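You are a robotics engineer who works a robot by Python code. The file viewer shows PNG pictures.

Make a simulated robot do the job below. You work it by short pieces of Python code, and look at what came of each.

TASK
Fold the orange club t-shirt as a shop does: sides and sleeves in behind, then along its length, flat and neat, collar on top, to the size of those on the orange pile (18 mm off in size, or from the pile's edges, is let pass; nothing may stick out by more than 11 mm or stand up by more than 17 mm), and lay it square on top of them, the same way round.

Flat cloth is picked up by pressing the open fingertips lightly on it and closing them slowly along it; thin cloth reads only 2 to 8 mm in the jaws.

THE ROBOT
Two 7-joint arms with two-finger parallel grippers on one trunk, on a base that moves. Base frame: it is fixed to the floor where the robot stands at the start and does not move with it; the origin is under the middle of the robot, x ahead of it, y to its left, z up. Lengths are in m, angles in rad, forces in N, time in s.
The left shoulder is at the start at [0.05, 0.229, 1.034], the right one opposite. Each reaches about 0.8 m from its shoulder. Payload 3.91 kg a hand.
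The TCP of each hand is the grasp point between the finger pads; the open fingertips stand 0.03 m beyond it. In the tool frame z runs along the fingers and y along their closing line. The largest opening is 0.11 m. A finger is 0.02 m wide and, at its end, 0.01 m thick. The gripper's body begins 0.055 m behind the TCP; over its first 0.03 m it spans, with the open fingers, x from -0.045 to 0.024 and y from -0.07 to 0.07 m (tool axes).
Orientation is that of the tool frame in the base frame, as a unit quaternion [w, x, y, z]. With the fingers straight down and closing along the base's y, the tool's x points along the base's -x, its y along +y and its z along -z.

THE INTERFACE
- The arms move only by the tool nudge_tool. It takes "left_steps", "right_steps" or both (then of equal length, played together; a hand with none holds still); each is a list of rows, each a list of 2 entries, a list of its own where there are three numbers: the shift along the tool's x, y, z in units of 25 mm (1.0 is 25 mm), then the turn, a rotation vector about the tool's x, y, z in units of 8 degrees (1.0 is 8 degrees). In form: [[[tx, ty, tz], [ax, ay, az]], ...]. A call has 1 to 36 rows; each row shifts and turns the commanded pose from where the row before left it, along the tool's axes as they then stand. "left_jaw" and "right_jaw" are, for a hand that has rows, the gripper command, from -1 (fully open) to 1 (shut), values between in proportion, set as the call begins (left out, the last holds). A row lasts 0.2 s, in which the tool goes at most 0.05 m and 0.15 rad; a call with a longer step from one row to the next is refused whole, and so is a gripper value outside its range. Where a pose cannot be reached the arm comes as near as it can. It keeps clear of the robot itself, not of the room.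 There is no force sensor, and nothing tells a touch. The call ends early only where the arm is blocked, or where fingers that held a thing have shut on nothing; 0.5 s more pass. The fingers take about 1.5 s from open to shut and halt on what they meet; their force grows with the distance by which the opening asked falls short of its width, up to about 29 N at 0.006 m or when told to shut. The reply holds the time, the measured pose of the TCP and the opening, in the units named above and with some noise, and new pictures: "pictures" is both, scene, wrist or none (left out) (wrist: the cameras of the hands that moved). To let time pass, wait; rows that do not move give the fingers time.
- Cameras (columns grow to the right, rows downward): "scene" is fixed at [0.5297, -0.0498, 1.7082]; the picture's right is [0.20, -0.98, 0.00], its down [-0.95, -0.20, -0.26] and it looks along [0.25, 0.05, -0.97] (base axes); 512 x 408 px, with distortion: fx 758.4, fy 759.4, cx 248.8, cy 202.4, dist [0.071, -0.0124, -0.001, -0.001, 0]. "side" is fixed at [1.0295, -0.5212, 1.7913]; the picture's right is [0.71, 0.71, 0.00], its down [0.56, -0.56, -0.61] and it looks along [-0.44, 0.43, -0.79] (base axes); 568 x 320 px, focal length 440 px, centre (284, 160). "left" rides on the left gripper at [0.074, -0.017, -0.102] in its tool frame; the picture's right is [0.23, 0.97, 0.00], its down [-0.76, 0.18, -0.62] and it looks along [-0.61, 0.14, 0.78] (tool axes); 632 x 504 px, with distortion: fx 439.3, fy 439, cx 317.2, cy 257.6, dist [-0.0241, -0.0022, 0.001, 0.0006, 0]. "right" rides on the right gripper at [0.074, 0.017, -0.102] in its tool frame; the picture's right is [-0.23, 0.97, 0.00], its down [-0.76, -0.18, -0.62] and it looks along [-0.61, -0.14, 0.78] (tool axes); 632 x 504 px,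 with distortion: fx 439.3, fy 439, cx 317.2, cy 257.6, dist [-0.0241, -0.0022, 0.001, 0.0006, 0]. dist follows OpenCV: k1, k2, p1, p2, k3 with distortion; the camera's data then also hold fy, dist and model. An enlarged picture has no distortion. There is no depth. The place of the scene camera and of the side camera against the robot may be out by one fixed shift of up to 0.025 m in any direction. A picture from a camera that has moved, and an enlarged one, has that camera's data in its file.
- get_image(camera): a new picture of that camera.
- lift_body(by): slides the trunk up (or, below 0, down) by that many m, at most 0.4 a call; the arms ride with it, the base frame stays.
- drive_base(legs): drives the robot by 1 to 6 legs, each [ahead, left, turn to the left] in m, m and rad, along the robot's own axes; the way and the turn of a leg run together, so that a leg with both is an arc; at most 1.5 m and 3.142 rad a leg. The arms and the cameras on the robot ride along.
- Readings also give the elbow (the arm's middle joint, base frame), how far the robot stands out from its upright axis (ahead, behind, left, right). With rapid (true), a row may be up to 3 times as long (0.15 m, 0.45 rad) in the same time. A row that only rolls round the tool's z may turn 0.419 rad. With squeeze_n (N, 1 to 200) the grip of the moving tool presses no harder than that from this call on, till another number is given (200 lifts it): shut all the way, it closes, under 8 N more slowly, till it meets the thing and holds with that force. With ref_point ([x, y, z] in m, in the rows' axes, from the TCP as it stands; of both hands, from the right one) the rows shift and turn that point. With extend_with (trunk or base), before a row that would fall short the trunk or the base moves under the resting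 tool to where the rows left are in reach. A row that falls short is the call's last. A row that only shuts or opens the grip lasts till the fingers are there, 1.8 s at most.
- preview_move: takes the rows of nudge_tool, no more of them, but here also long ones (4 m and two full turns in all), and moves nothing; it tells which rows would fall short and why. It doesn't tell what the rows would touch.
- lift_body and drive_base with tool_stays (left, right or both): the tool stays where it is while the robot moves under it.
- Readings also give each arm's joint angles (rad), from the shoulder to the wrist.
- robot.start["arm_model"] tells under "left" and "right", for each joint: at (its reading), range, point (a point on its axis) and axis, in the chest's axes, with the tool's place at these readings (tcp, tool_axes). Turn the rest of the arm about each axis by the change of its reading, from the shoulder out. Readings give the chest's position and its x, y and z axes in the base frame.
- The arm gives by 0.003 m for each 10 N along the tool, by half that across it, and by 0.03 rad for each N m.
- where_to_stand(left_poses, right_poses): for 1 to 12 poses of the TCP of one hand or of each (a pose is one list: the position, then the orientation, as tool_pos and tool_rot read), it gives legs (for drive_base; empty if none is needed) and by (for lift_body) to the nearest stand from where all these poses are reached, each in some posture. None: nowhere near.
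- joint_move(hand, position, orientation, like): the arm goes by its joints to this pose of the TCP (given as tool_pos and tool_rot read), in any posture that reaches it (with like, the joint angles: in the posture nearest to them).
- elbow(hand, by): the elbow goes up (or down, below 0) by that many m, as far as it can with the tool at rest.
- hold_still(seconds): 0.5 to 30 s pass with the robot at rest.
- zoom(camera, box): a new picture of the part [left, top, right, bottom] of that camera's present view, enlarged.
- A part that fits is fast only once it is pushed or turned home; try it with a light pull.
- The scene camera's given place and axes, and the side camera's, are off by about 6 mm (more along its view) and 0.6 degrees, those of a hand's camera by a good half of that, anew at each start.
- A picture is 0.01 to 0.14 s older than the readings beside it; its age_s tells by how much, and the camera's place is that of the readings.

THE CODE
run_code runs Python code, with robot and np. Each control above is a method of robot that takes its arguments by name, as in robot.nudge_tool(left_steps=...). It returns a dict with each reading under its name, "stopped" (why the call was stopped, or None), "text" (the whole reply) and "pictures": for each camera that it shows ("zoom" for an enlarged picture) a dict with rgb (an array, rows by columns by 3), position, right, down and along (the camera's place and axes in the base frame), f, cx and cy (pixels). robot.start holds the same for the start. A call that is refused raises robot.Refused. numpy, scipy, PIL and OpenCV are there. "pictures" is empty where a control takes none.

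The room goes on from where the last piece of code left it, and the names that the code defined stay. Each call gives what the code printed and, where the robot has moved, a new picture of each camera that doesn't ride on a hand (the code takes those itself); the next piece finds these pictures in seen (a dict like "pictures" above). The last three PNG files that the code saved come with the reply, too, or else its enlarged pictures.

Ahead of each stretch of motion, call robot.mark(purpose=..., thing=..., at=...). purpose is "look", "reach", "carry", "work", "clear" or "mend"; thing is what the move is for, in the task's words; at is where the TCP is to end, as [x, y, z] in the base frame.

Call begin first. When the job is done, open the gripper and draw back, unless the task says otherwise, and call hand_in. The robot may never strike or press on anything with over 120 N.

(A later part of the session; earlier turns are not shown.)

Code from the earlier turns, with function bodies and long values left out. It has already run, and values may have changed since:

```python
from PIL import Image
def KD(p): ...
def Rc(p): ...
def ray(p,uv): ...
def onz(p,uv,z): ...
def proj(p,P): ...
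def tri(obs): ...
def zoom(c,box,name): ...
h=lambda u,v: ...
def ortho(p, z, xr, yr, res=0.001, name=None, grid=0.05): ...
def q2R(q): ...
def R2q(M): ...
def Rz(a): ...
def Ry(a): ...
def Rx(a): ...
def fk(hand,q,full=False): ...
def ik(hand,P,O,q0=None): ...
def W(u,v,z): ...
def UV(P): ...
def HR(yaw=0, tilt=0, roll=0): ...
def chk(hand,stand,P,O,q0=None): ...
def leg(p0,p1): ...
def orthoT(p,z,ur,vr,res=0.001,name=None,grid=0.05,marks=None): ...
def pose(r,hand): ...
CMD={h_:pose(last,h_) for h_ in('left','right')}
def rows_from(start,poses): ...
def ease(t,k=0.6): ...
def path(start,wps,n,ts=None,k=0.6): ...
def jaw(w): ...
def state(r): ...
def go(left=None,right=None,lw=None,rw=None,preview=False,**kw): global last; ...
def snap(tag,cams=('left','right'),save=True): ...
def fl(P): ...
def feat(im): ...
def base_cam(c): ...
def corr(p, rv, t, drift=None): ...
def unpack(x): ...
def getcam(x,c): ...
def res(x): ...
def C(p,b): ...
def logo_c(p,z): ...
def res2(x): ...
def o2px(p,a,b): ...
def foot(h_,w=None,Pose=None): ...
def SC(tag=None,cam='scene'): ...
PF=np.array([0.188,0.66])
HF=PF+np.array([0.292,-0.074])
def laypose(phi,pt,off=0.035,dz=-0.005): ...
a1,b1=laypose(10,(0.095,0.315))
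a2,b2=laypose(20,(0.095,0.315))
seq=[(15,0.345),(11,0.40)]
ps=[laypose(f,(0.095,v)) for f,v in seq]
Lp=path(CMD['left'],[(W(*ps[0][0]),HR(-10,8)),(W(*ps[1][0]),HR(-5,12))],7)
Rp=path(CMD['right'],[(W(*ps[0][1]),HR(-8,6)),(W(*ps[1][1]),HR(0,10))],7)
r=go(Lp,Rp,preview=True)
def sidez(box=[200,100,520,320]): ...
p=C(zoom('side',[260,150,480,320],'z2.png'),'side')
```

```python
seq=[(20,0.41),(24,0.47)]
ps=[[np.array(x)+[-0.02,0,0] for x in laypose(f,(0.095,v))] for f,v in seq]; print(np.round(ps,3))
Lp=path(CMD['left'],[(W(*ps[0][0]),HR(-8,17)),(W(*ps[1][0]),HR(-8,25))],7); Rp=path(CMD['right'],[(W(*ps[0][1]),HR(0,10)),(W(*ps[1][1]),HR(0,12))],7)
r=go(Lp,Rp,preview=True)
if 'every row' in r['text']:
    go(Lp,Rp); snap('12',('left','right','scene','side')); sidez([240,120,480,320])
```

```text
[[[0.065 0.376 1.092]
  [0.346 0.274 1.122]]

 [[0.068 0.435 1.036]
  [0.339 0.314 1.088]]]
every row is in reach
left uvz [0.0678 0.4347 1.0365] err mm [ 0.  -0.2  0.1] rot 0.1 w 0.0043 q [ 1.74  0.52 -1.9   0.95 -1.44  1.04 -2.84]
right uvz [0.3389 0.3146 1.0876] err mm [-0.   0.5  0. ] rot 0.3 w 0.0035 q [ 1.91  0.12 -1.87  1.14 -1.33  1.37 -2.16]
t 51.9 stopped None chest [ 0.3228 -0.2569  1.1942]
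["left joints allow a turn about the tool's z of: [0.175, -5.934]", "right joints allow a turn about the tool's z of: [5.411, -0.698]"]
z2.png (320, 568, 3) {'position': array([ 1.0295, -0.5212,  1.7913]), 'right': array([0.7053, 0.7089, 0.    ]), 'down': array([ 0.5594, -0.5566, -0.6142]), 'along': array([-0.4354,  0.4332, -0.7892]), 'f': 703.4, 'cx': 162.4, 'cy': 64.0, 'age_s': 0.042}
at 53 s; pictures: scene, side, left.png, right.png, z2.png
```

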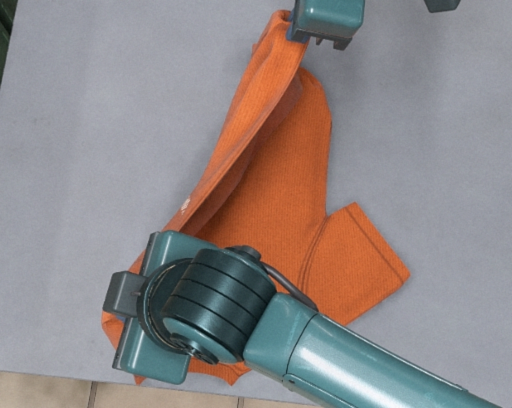

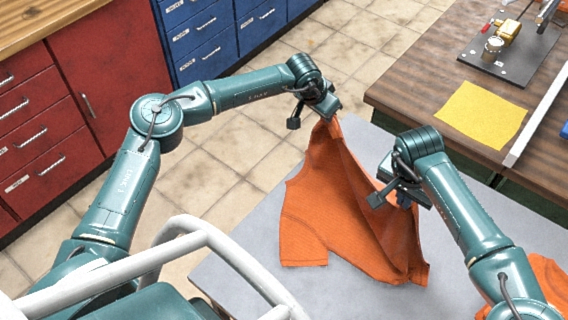

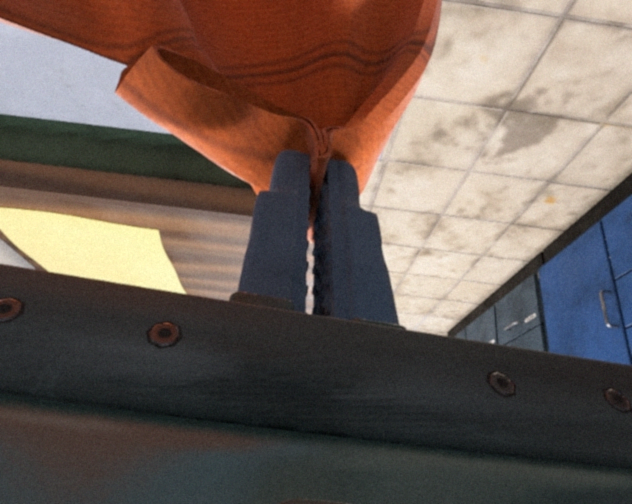

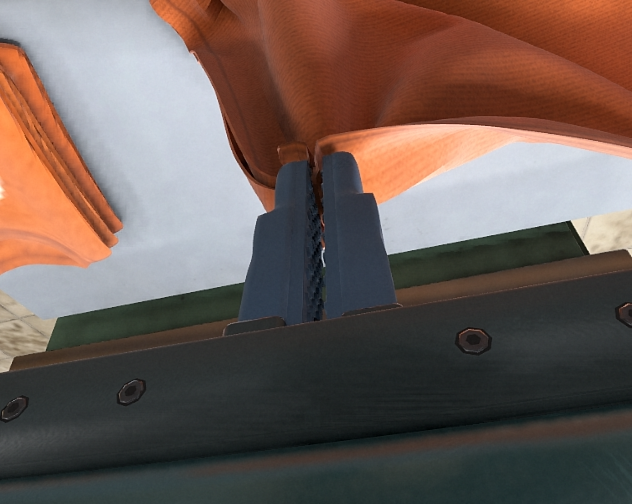

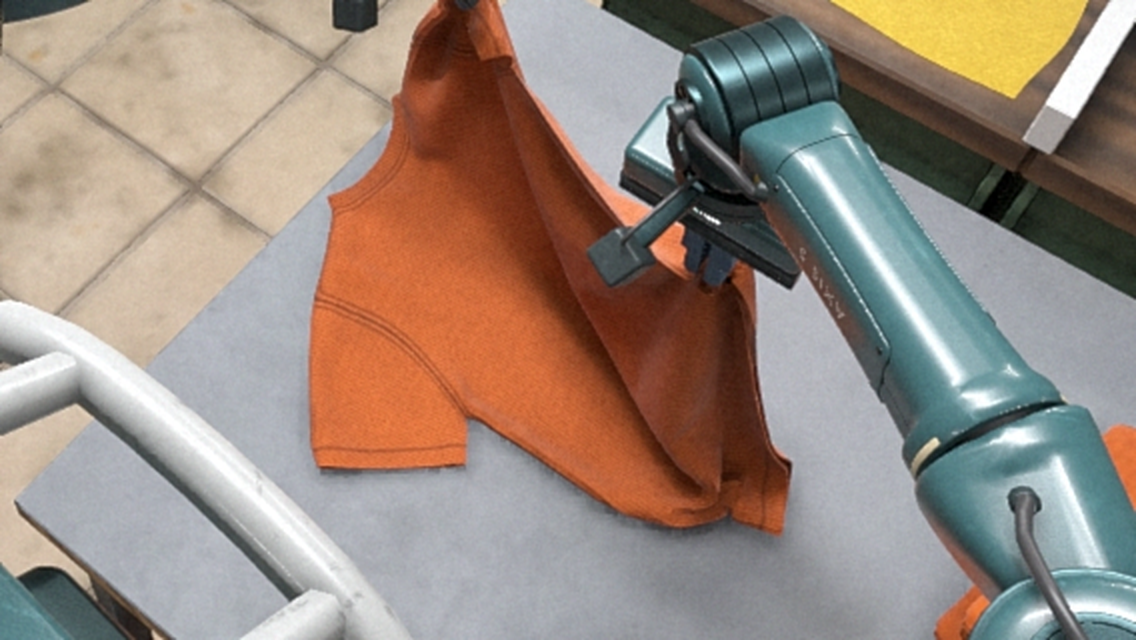

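```python
s=SC(); print(UV(onz(s,[(231,385),(140,385),(410,274),(355,202),(328,216)],0.802)).round(3))
orthoT(s,0.803,(-0.05,0.65),(0.05,0.65),name='o1.png')
p=C(robot.zoom(camera='side',box=[260,150,480,320])['pictures']['zoom'],'side')
orthoT(p,0.803,(-0.05,0.65),(0.05,0.65),name='o2.png');
```

```text
[[0.018 0.352 0.802]
 [0.007 0.456 0.802]
 [0.169 0.152 0.802]
 [0.252 0.224 0.802]
 [0.23  0.256 0.802]]
at 53 s; pictures: o1.png, o2.png
```

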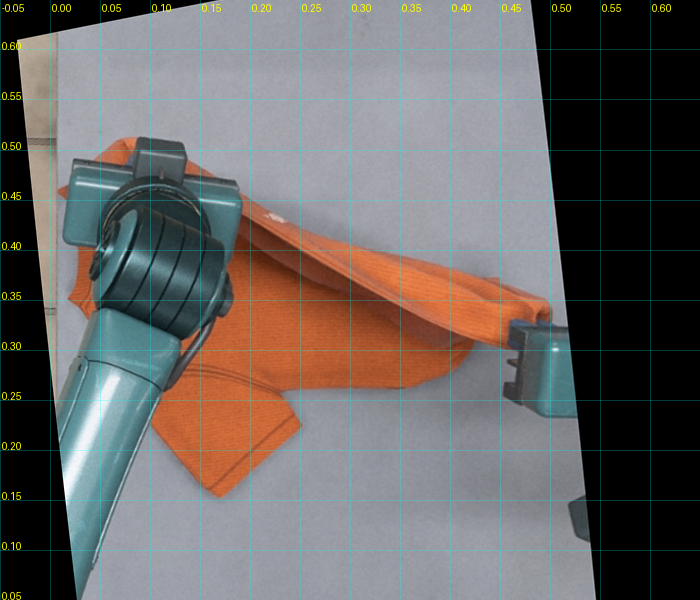

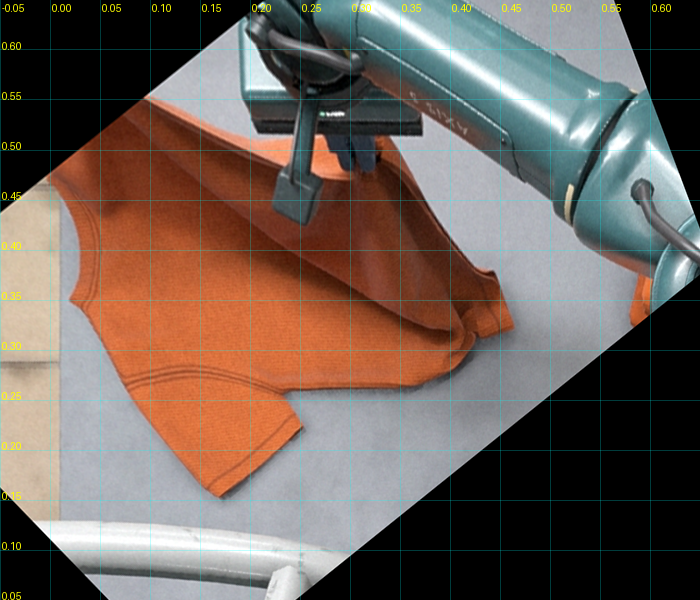

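```python
def wp(u,v,z,O): return fl(W(u,v,z))+R2q(O)
for v,t in[(0.5,45),(0.5,30),(0.5,20),(0.55,30),(0.55,45),(0.6,45),(0.45,0),(0.48,0)]:
    r=robot.where_to_stand(left_poses=[wp(0.16,v-0.03,0.95,HR(0,t))],right_poses=[wp(0.45,v,0.88,HR(0,t))]); print(v,t,r['text'].replace('\n',' '))
```

```text
0.5 45 legs: [[0.075, 0.0, 0.0]] by: -0.2
0.5 30 legs: [[0.075, 0.0, 0.0]] by: -0.1
0.5 20 legs: [[0.075, 0.0, 0.0]] by: -0.1
0.55 30 legs: None by: None
0.55 45 legs: [[0.075, 0.0, 0.0]] by: -0.1
0.6 45 legs: None by: None
0.45 0 legs: None by: None
0.48 0 legs: None by: None
at 53 s; pictures: scene, side
```

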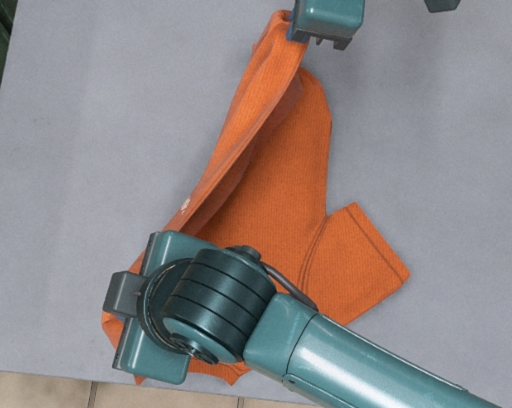

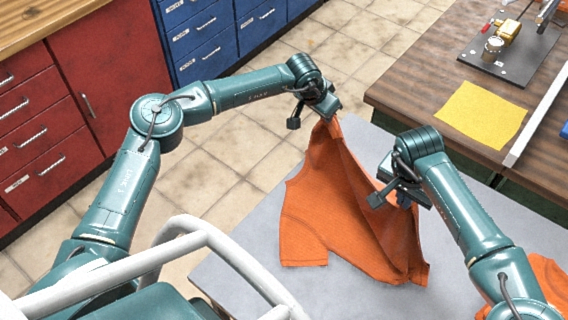

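```python
robot.mark(purpose='work',thing='orange club t-shirt',at=fl(W(0.45,0.5,0.92)))
r=robot.lift_body(by=-0.1,tool_stays='both'); state(r)
r=robot.drive_base(legs=[[0.07,0,0]],tool_stays='both'); state(r); last=r; print(r['text'].split('\n')[-1])
def sync(r=None):
    r=r or last
    for h_ in('left','right'): CMD[h_]=pose(r,h_)
sync()
PF=np.array([0.141,0.665]); HF=np.array([0.439,0.622])
ps=[laypose(f,(0.05,v)) for f,v in[(13,0.495),(2,0.497)]]; print(np.round(ps,3))
Lp=path(CMD['left'],[(W(*ps[0][0]),HR(0,22)),(W(*ps[1][0]),HR(10,20))],8); Rp=path(CMD['right'],[(W(*ps[0][1]),HR(0,14)),(W(*ps[1][1]),HR(3,20))],8)
r=go(Lp,Rp,preview=True)
if 'every row' in r['text']:
    go(Lp,Rp); snap('13',('left','right','scene','side')); sidez([240,120,480,320])
```

```text
left uvz [0.0671 0.4347 1.0384] err mm [-0.7 -0.2  2. ] rot 0.1 w 0.0043 q [ 1.89  0.48 -1.86  0.85 -1.37  1.23 -2.91]
right uvz [0.3385 0.3143 1.0889] err mm [-0.5  0.1  1.3] rot 0.2 w 0.0035 q [ 2.04  0.06 -1.81  0.97 -1.23  1.54 -2.27]
t 54.9 stopped None chest [ 0.3228 -0.2565  1.0957]
left uvz [0.0664 0.4339 1.0374] err mm [-1.4 -1.   1. ] rot 0.3 w 0.0043 q [ 1.99  0.72 -1.89  1.34 -1.46  1.22 -2.66]
right uvz [0.3387 0.3144 1.0882] err mm [-0.3  0.2  0.6] rot 0.2 w 0.0035 q [ 2.12  0.2  -1.78  1.36 -1.22  1.51 -2.03]
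t 57.3 stopped None chest [ 0.3234 -0.1873  1.0957]
chest axes: [[-0.0954, 0.9954, 0.0003], [-0.9954, -0.0954, 0.0001], [0.0001, -0.0003, 1.0]]
[[[0.091 0.45  1.011]
  [0.384 0.382 1.036]]

 [[0.134 0.459 0.996]
  [0.433 0.449 0.963]]]
every row is in reach
left uvz [0.1341 0.4593 0.9958] err mm [ 0.3  0.3 -0.3] rot 0.2 w 0.0043 q [ 1.9   0.44 -1.93  1.12 -1.47  1.28 -2.29]
right uvz [0.4335 0.4484 0.9634] err mm [ 0.5 -0.2 -0.1] rot 0.3 w 0.0035 q [ 1.83  0.3  -1.9   1.13 -1.48  1.2  -2.37]
t 59.9 stopped None chest [ 0.3232 -0.1871  1.0957]
["left joints allow a turn about the tool's z of: [0.698, -5.411]", "right joints allow a turn about the tool's z of: [5.411, -0.524]"]
z2.png (320, 568, 3) {'position': array([ 1.0295, -0.5212,  1.7913]), 'right': array([0.7053, 0.7089, 0.    ]), 'down': array([ 0.5594, -0.5566, -0.6142]), 'along': array([-0.4354,  0.4332, -0.7892]), 'f': 703.4, 'cx': 162.4, 'cy': 64.0, 'age_s': 0.046}
at 60 s; pictures: scene, side, left.png, right.png, z2.png
```

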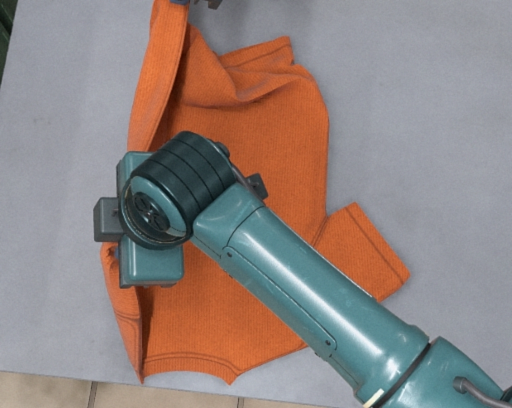

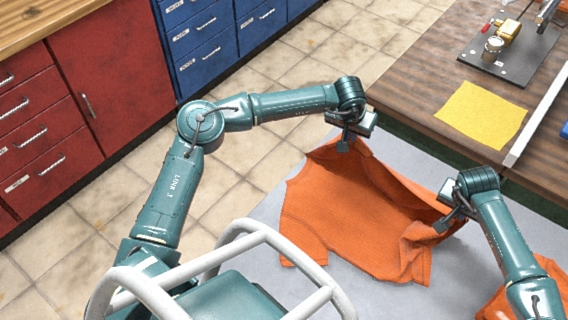

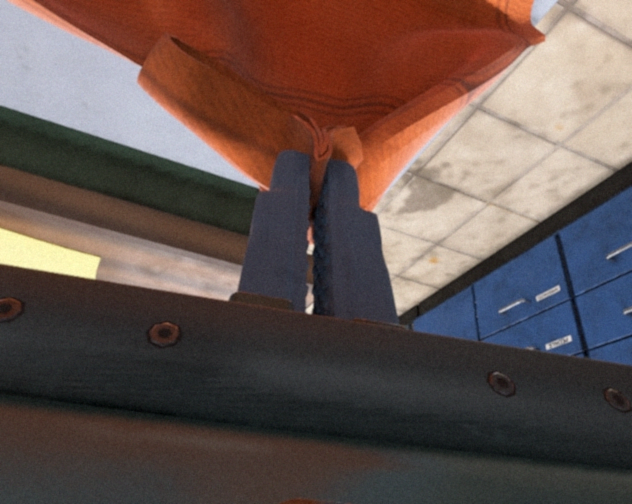

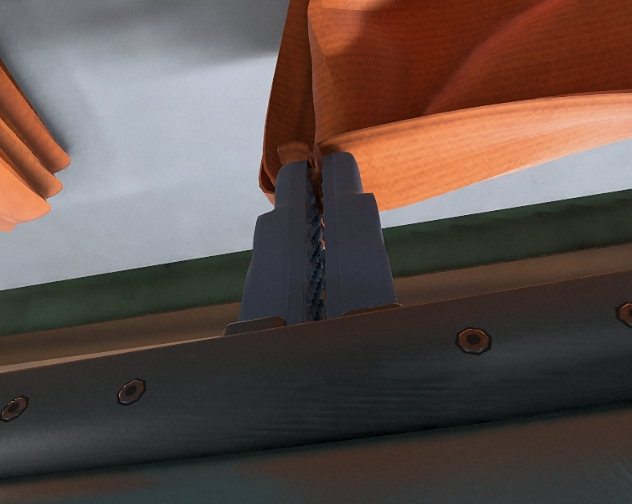

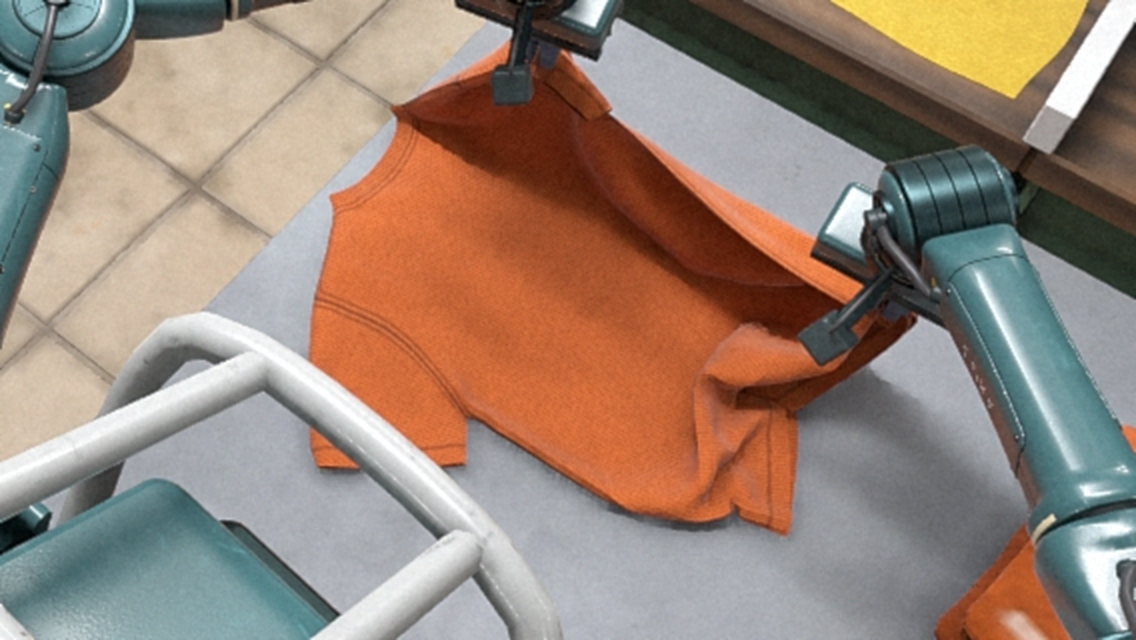

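```python
Lp=path(CMD['left'],[(W(0.172,0.47,0.975),HR(22,18))],5); Rp=path(CMD['right'],[(W(0.462,0.505,0.905),HR(6,24))],5)
r=go(Lp,Rp,preview=True)
if 'every row' in r['text']:
    go(Lp,Rp); snap('14',('left','right','scene','side')); p=sidez([260,120,500,320])
    orthoT(p,0.803,(-0.05,0.65),(0.05,0.7),name='o2.png');
```

```text
every row is in reach
left uvz [0.1723 0.4705 0.9746] err mm [ 0.3  0.5 -0.4] rot 0.4 w 0.0043 q [ 1.84  0.26 -1.94  0.94 -1.46  1.33 -2.09]
right uvz [0.462  0.5049 0.9047] err mm [-0.  -0.1 -0.3] rot 0.4 w 0.0035 q [ 1.67  0.24 -1.89  0.84 -1.51  1.04 -2.62]
t 61.9 stopped None chest [ 0.3233 -0.187   1.0957]
["left joints allow a turn about the tool's z of: [0.873, -5.236]", "right joints allow a turn about the tool's z of: [5.585, -0.349]"]
z2.png (320, 568, 3) {'position': array([ 1.0295, -0.5212,  1.7913]), 'right': array([0.7053, 0.7089, 0.    ]), 'down': array([ 0.5594, -0.5566, -0.6142]), 'along': array([-0.4354,  0.4332, -0.7892]), 'f': 703.4, 'cx': 130.4, 'cy': 64.0, 'age_s': 0.019}
at 62 s; pictures: scene, side, right.png, z2.png, o2.png
```

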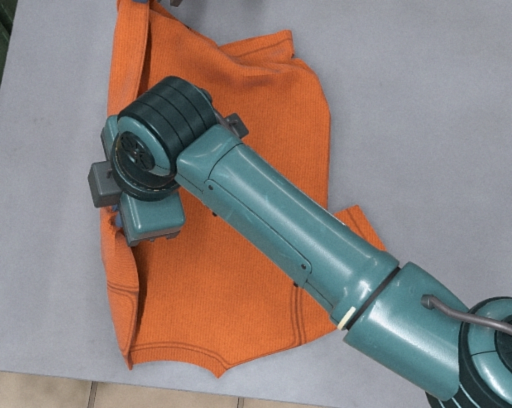

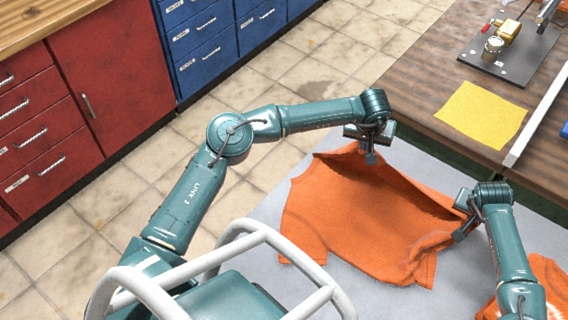

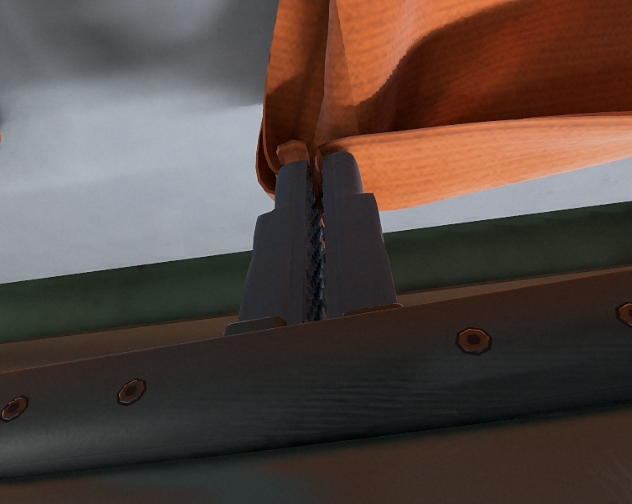

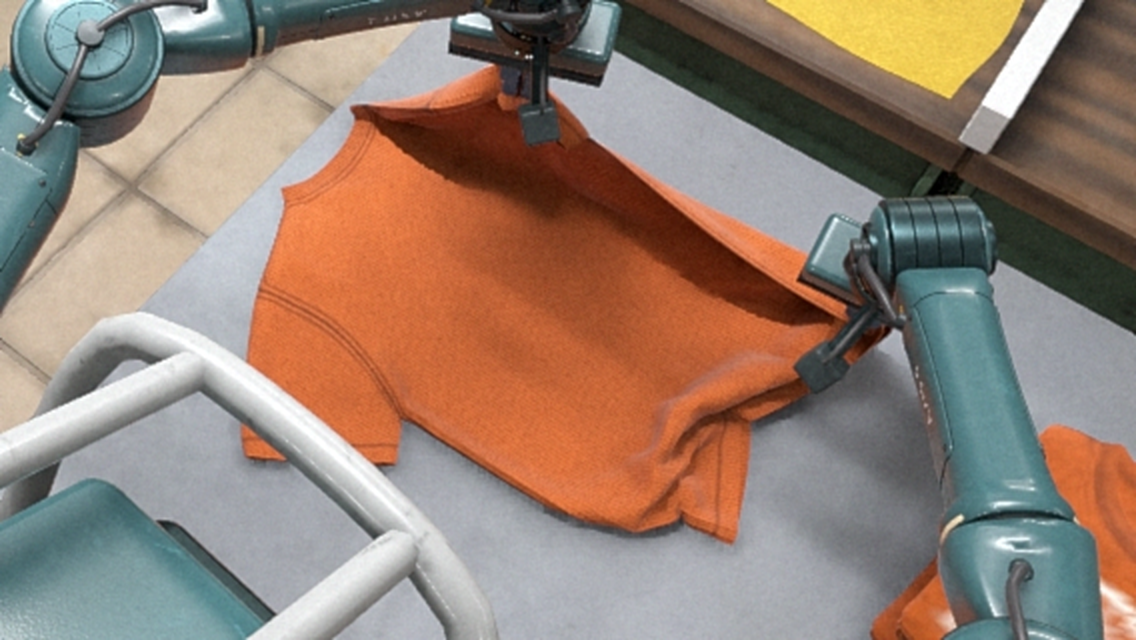

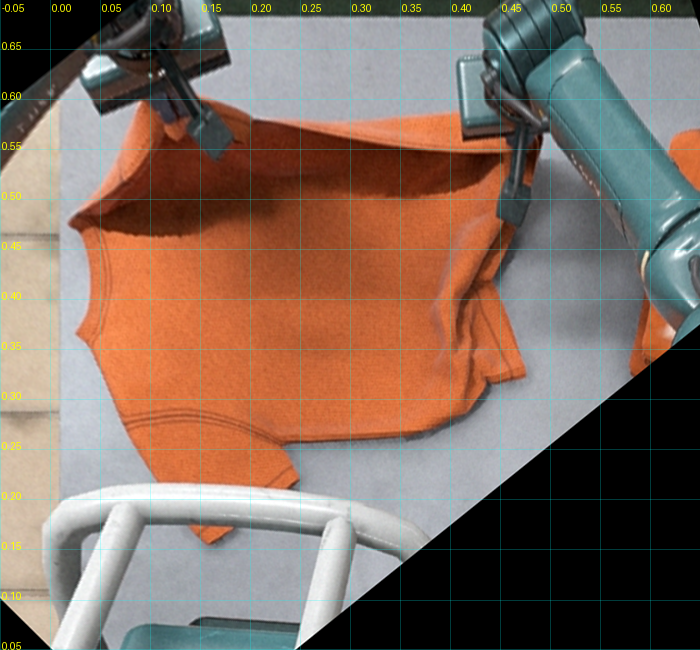

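```python
Lp=path(CMD['left'],[(W(0.162,0.44,0.925),HR(28,12)),(W(0.163,0.395,0.848),HR(33,5))],8); Rp=path(CMD['right'],[(W(0.457,0.503,0.88),HR(5,22)),(W(0.455,0.49,0.853),HR(4,20))],8)
r=go(Lp,Rp,preview=True)
if 'every row' in r['text']:
    robot.mark(purpose='work',thing='orange club t-shirt',at=fl(Lp[-1][0]))
    go(Lp,Rp); snap('15',('left','right','scene','side')); p=sidez([260,120,500,320])
    orthoT(SC(),0.806,(-0.05,0.65),(0.05,0.7),name='o2.png');
```

```text
every row is in reach
left uvz [0.1623 0.3948 0.8479] err mm [-0.7 -0.2 -0.1] rot 0.3 w 0.0043 q [ 1.69  0.41 -1.99  1.21 -1.41  1.24 -1.8 ]
right uvz [0.4549 0.4899 0.8529] err mm [-0.1 -0.1 -0.1] rot 0.3 w 0.0035 q [ 1.59  0.21 -1.91  0.82 -1.52  1.04 -2.57]
t 64.2 stopped None chest [ 0.3233 -0.187   1.096 ]
["left joints allow a turn about the tool's z of: [1.222, -4.887]", "right joints allow a turn about the tool's z of: [5.585, -0.349]"]
z2.png (320, 568, 3) {'position': array([ 1.0295, -0.5212,  1.7913]), 'right': array([0.7053, 0.7089, 0.    ]), 'down': array([ 0.5594, -0.5566, -0.6142]), 'along': array([-0.4354,  0.4332, -0.7892]), 'f': 703.4, 'cx': 130.4, 'cy': 64.0, 'age_s': 0.031}
at 64 s; pictures: scene, side, right.png, z2.png, o2.png
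```

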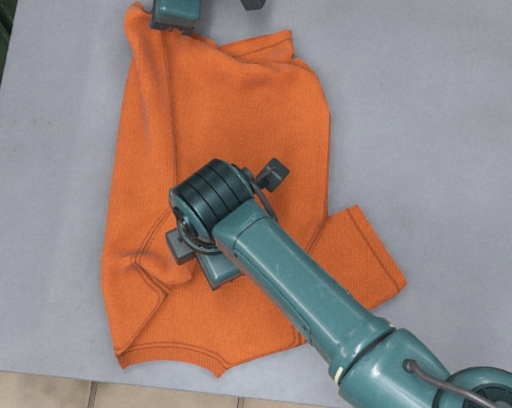

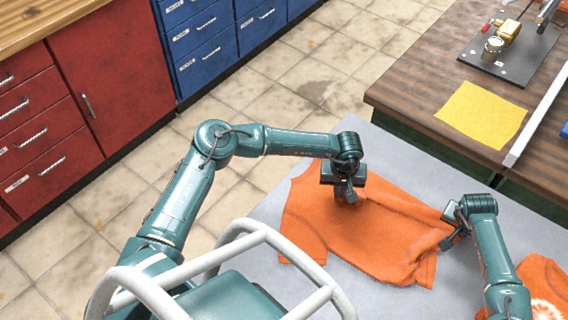

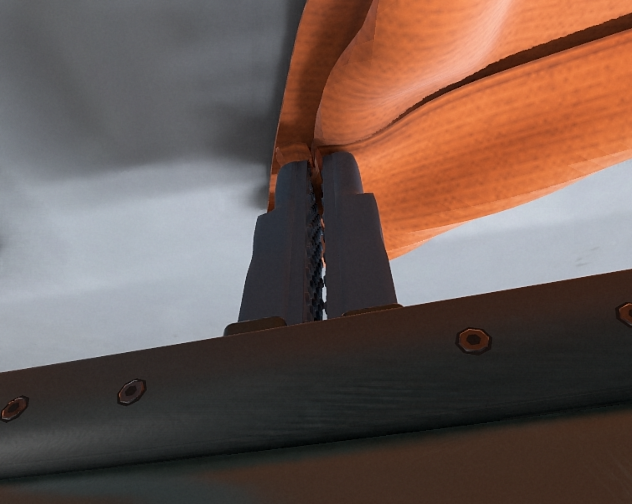

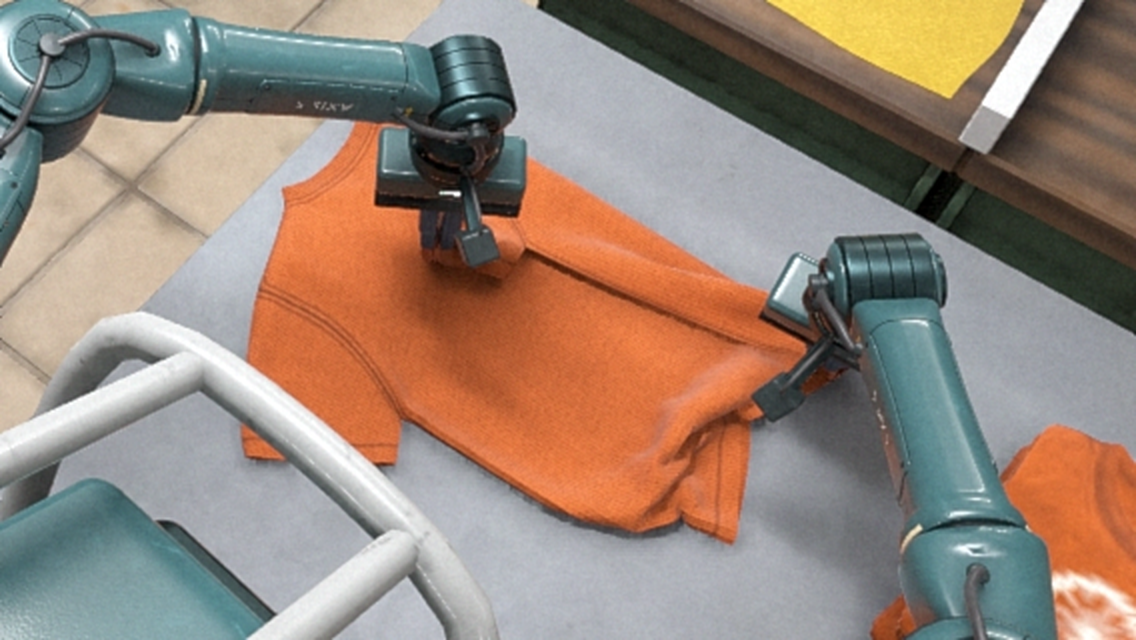

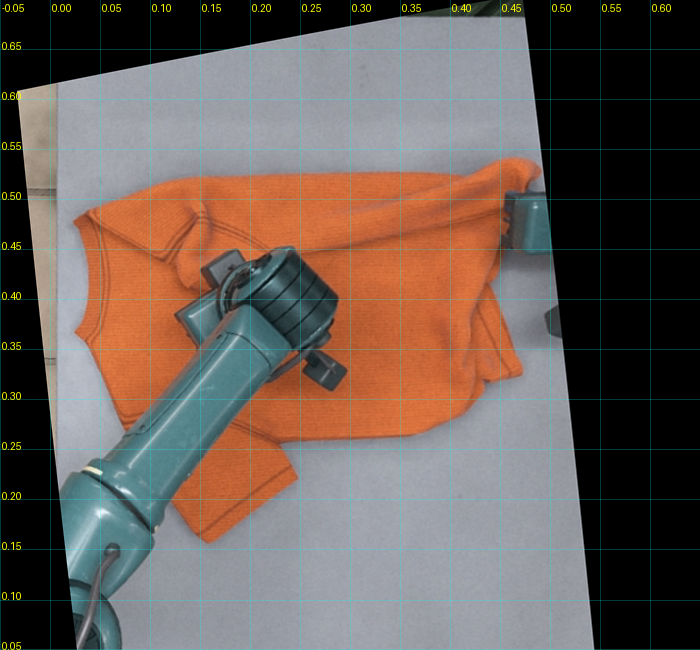

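```python
Lp=path(CMD['left'],[(W(0.15,0.45,0.95),HR(18,15)),(W(0.135,0.52,0.975),HR(8,27)),(W(0.125,0.565,0.93),HR(3,36))],11)
Rp=path(CMD['right'],[(W(0.445,0.495,0.875),HR(4,22)),(W(0.425,0.505,0.895),HR(4,25)),(W(0.418,0.52,0.88),HR(4,29))],11)
print([round(np.linalg.norm(a[0]-b[0]),3) for a,b in zip(Lp,Rp)])
r=go(Lp,Rp,preview=True)
if 'every row' in r['text']:
    robot.mark(purpose='mend',thing='orange club t-shirt',at=fl(Lp[-1][0]))
    go(Lp,Rp); snap('16',('left','right','scene','side')); p=sidez([260,100,500,300])
    orthoT(SC(),0.806,(-0.05,0.65),(0.05,0.7),name='o2.png');
```

```text
[np.float64(0.306), np.float64(0.304), np.float64(0.303), np.float64(0.302), np.float64(0.298), np.float64(0.295), np.float64(0.296), np.float64(0.299), np.float64(0.3), np.float64(0.3), np.float64(0.301)]
every row is in reach
left uvz [0.1248 0.5653 0.9295] err mm [-0.2  0.3 -0.5] rot 0.2 w 0.0043 q [ 1.65  0.26 -1.9   0.67 -1.61  0.89 -2.57]
right uvz [0.4184 0.5202 0.8805] err mm [0.4 0.2 0.5] rot 0.2 w 0.0035 q [ 1.61  0.11 -1.92  0.74 -1.59  0.94 -2.5 ]
t 67.3 stopped None chest [ 0.3233 -0.1869  1.096 ]
["left joints allow a turn about the tool's z of: [0.349, -5.585]", "right joints allow a turn about the tool's z of: [5.411, -0.349]"]
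z2.png (320, 568, 3) {'position': array([ 1.0295, -0.5212,  1.7913]), 'right': array([0.7053, 0.7089, 0.    ]), 'down': array([ 0.5594, -0.5566, -0.6142]), 'along': array([-0.4354,  0.4332, -0.7892]), 'f': 703.4, 'cx': 130.4, 'cy': 96.0, 'age_s': 0.041}
at 68 s; pictures: scene, side, right.png, z2.png, o2.png
```

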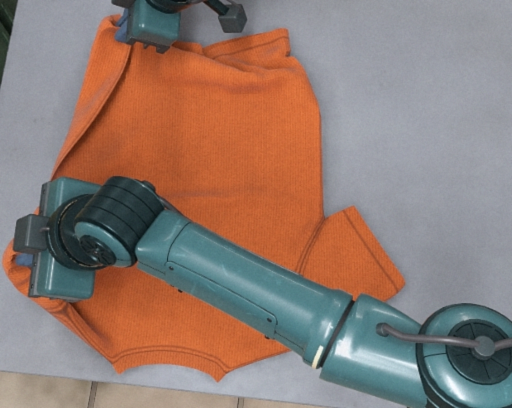

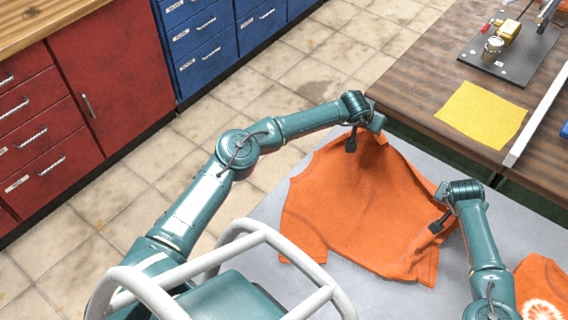

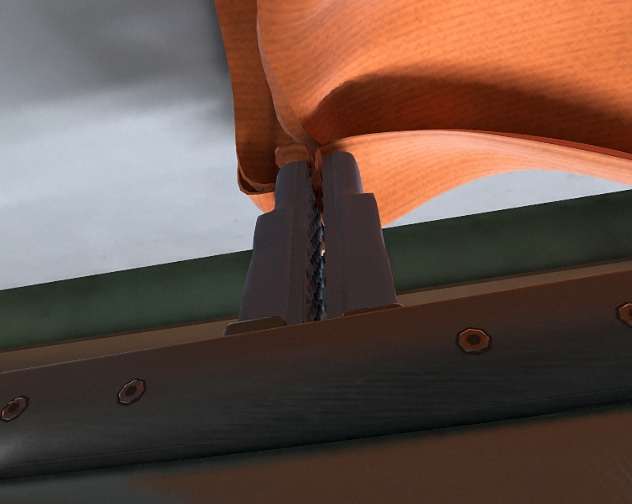

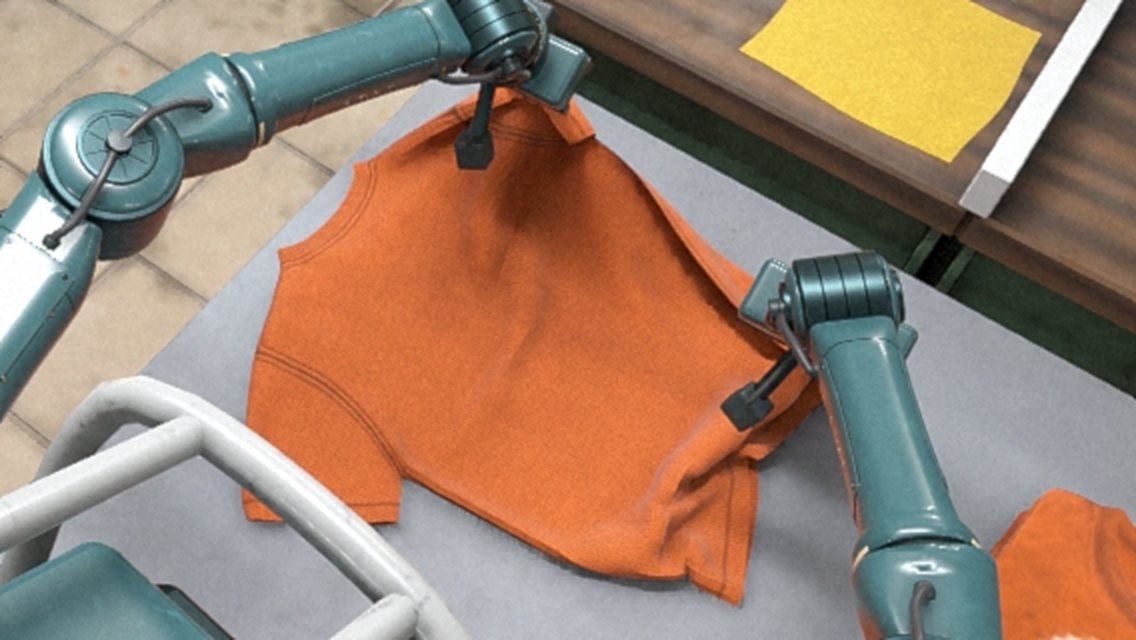

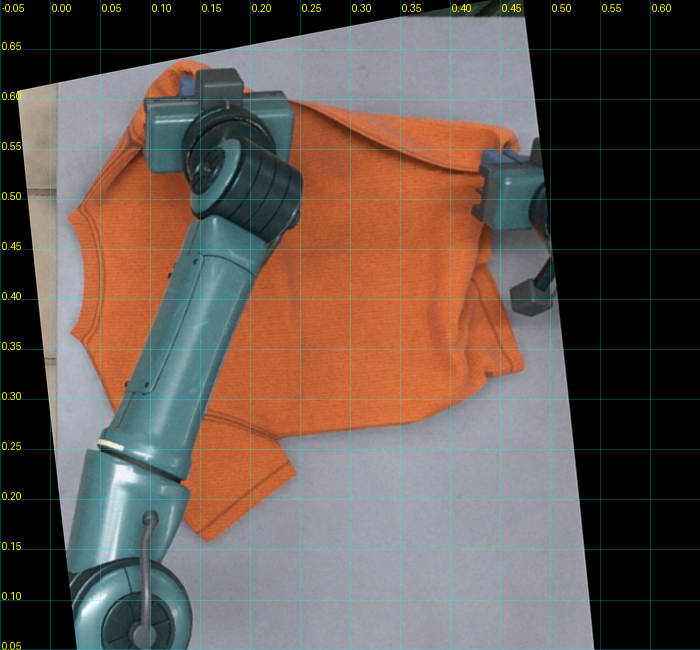

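```python
Lp=path(CMD['left'],[(W(0.112,0.52,0.965),HR(2,26)),(W(0.112,0.45,0.945),HR(5,12)),(W(0.125,0.40,0.89),HR(14,5)),(W(0.145,0.385,0.85),HR(24,3))],11,ts=[0.25,0.55,0.8,1])
Rp=path(CMD['right'],[(W(0.405,0.51,0.885),HR(4,26)),(W(0.405,0.49,0.878),HR(4,22)),(W(0.415,0.478,0.863),HR(4,19)),(W(0.434,0.474,0.853),HR(4,17))],11,ts=[0.25,0.55,0.8,1])
print([round(float(np.linalg.norm(a[0]-b[0])),3) for a,b in zip(Lp,Rp)])
r=go(Lp,Rp,preview=True)
if 'every row' in r['text']:
    robot.mark(purpose='work',thing='orange club t-shirt',at=fl(Lp[-1][0]))
    go(Lp,Rp); snap('17',('left','right','scene','side'))
    orthoT(SC(),0.806,(-0.05,0.65),(0.05,0.7),name='o2.png');
```

```text
[0.301, 0.302, 0.303, 0.304, 0.304, 0.303, 0.302, 0.302, 0.302, 0.302, 0.302]
every row is in reach
left uvz [0.1444 0.3845 0.8501] err mm [-0.6 -0.5  0.1] rot 0.1 w 0.0043 q [ 1.69  0.48 -1.98  1.26 -1.41  1.25 -1.97]
right uvz [0.4345 0.474  0.853 ] err mm [0.5 0.  0. ] rot 0.1 w 0.0035 q [ 1.61  0.18 -1.94  0.84 -1.47  1.08 -2.53]
t 70.3 stopped None chest [ 0.3232 -0.187   1.0962]
["left joints allow a turn about the tool's z of: [1.047, -5.061]", "right joints allow a turn about the tool's z of: [5.585, -0.349]"]
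at 70 s; pictures: scene, side, left.png, right.png, o2.png
```

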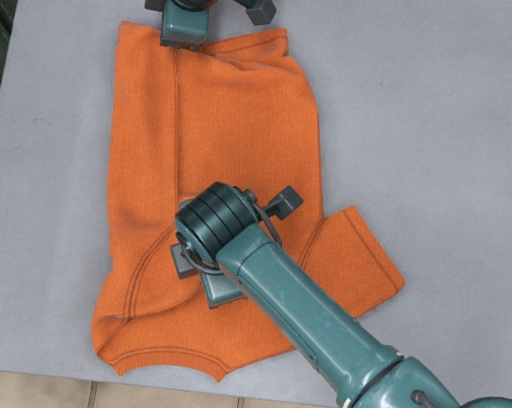

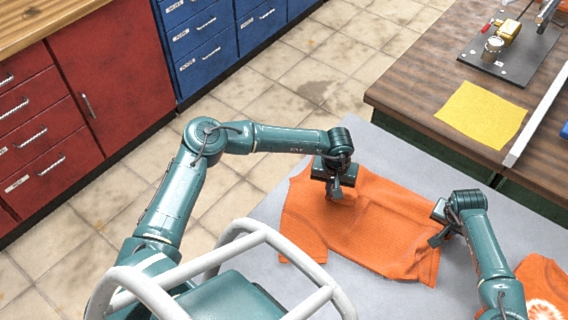

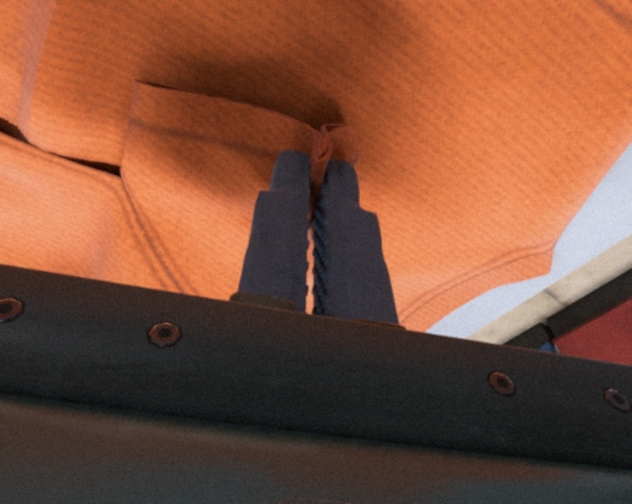

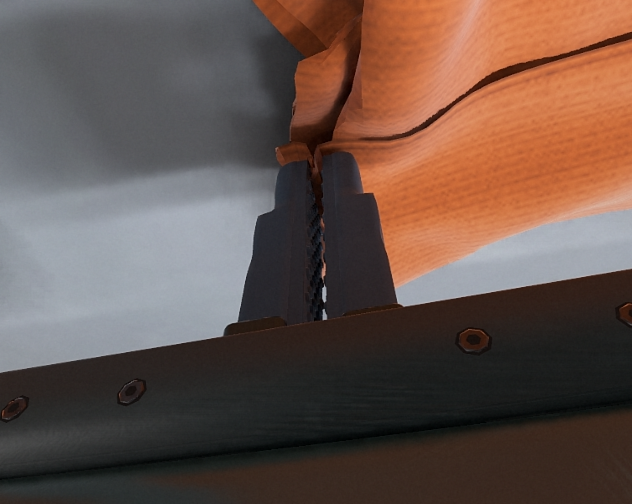

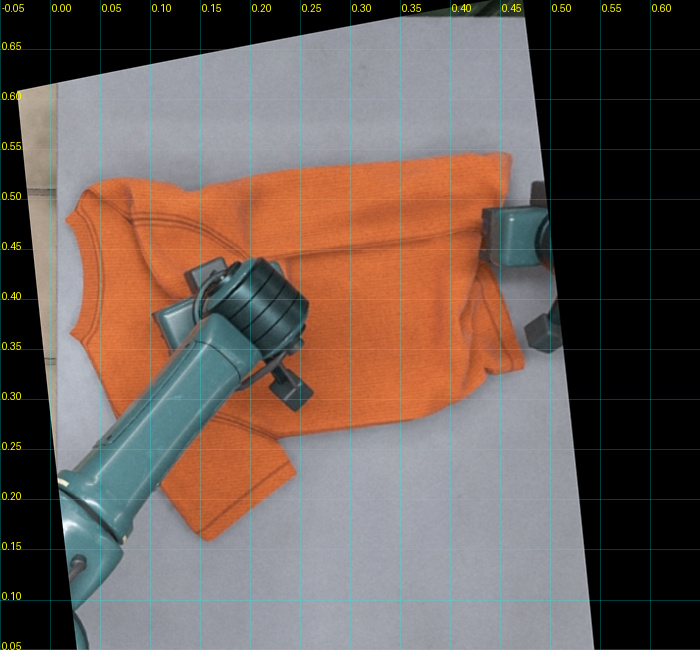

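```python
Lp=path(CMD['left'],[(W(0.155,0.405,0.858),HR(30,3)),(W(0.162,0.408,0.838),HR(34,0))],5,ts=[0.55,1])
Rp=path(CMD['right'],[(W(0.448,0.484,0.858),HR(5,18)),(W(0.455,0.486,0.848),HR(5,18))],5,ts=[0.55,1])
print([round(float(np.linalg.norm(a[0]-b[0])),3) for a,b in zip(Lp,Rp)])
go(Lp,Rp); snap('18',('left','right','scene','side'))
orthoT(SC(),0.806,(-0.05,0.65),(0.05,0.7),name='o2.png');
```

```text
[0.303, 0.303, 0.304, 0.304, 0.303]
left uvz [0.1623 0.4076 0.8375] err mm [ 0.3 -0.4 -0.5] rot 0.3 w 0.0043 q [ 1.62  0.36 -1.95  1.03 -1.34  1.3  -1.91]
right uvz [0.4557 0.4865 0.8482] err mm [0.7 0.5 0.2] rot 0.3 w 0.0035 q [ 1.58  0.19 -1.92  0.78 -1.46  1.06 -2.62]
t 71.8 stopped None chest [ 0.3233 -0.187   1.0962]
["left joints allow a turn about the tool's z of: [1.047, -5.061]", "right joints allow a turn about the tool's z of: [5.585, -0.349]"]
at 72 s; pictures: scene, side, left.png, right.png, o2.png
```

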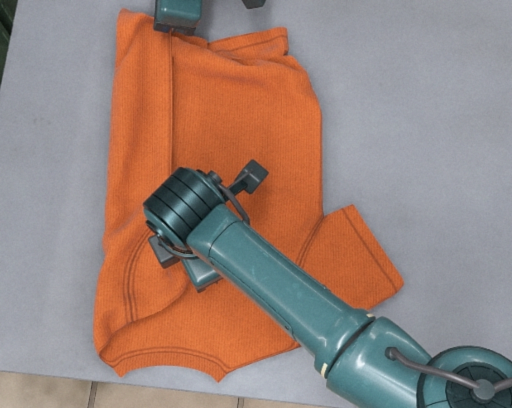

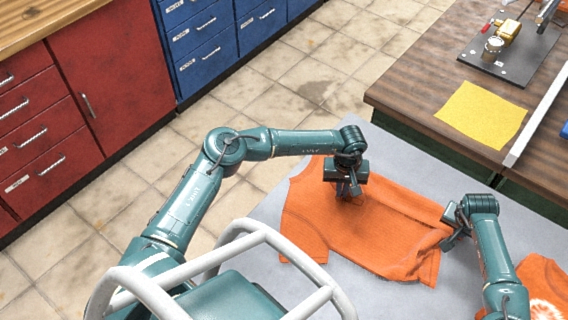

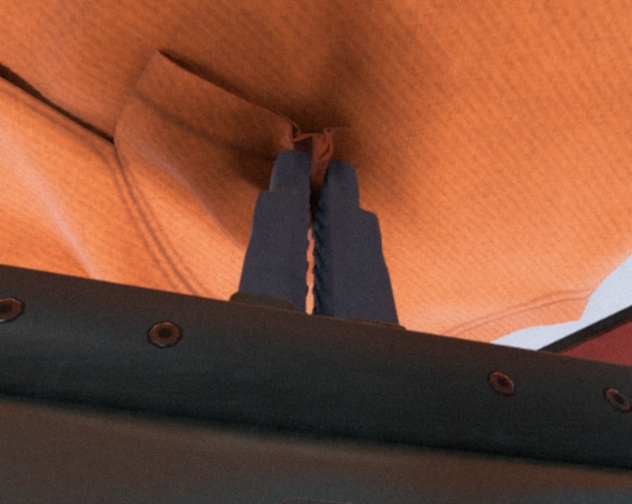

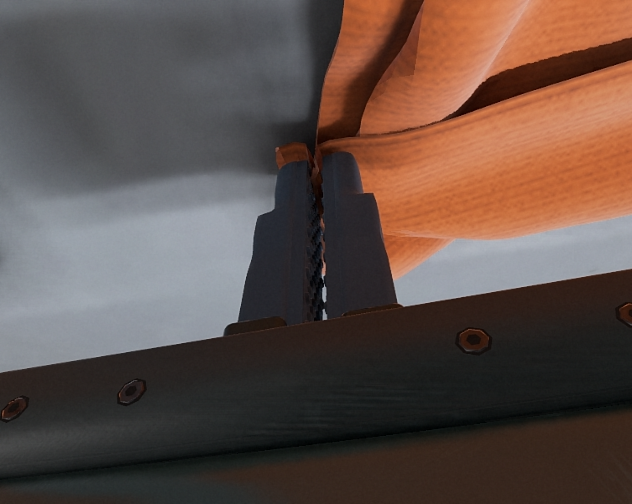

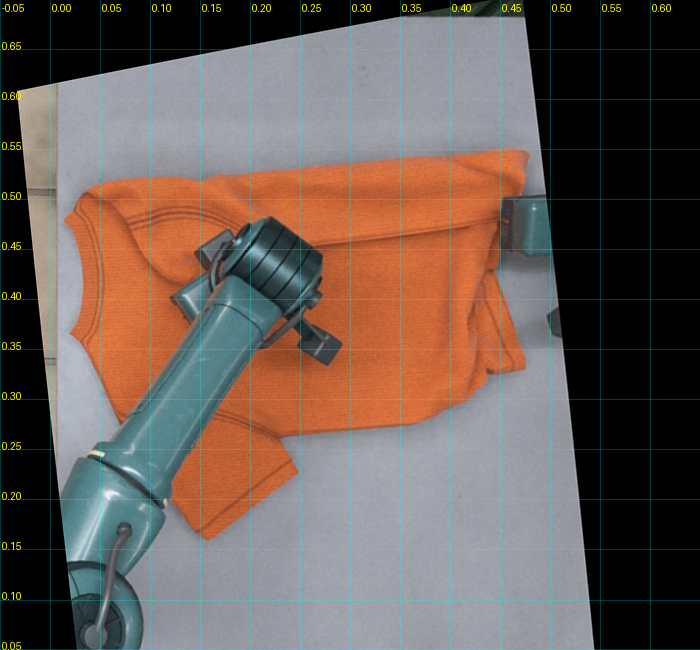

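```python
robot.mark(purpose='clear',thing='orange club t-shirt',at=fl(W(0.5,0.3,0.98)))
e=np.array([np.cos(np.radians(34)),np.sin(np.radians(34))])
Lp=path(CMD['left'],[(W(*(np.array([0.162,0.408])-0.017*e),0.838),HR(34,0))],3,k=0); Rp=path(CMD['right'],[(W(0.472,0.487,0.848),HR(5,18))],3,k=0)
go(Lp,Rp,lw=0.045,rw=0.045)
snap('19')
Lp=path(CMD['left'],[(W(0.148,0.39,0.89),HR(32,0)),(W(0.15,0.20,0.96),HR(10,0))],9); Rp=path(CMD['right'],[(W(0.474,0.475,0.90),HR(5,16)),(W(0.49,0.29,0.97),HR(10,0))],9)
r=go(Lp,Rp,preview=True)
if 'every row' in r['text']:
    robot.mark(purpose='reach',thing='orange club t-shirt',at=fl(Rp[-1][0]))
    go(Lp,Rp); snap('20',('left','right','scene','side'))
    orthoT(SC(),0.806,(-0.05,0.65),(0.05,0.7),name='o2.png');
```

```text
left uvz [0.1472 0.3985 0.8378] err mm [-0.7  0.  -0.2] rot 0.4 w 0.0443 q [ 1.64  0.42 -1.95  1.11 -1.36  1.28 -1.9 ]
right uvz [0.4727 0.4875 0.8483] err mm [0.7 0.5 0.3] rot 0.3 w 0.0449 q [ 1.58  0.23 -1.92  0.8  -1.46  1.06 -2.65]
t 72.9 stopped None chest [ 0.3233 -0.187   1.0962]
["left joints allow a turn about the tool's z of: [1.047, -5.061]", "right joints allow a turn about the tool's z of: [5.76, -0.349]"]
every row is in reach
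left uvz [0.1502 0.1996 0.96  ] err mm [ 0.2 -0.4  0. ] rot 0.2 w 0.0443 q [ 2.02  0.83 -1.91  2.09 -1.31  1.43 -1.77]
right uvz [0.4905 0.2899 0.9706] err mm [ 0.5 -0.1  0.6] rot 0.3 w 0.0449 q [ 1.95  0.64 -1.88  1.68 -1.28  1.46 -2.35]
t 75.2 stopped None chest [ 0.3233 -0.1869  1.0961]
["left joints allow a turn about the tool's z of: [1.222, -4.887]", "right joints allow a turn about the tool's z of: [5.585, -0.698]"]
at 75 s; pictures: scene, side, left.png, right.png, o2.png
```

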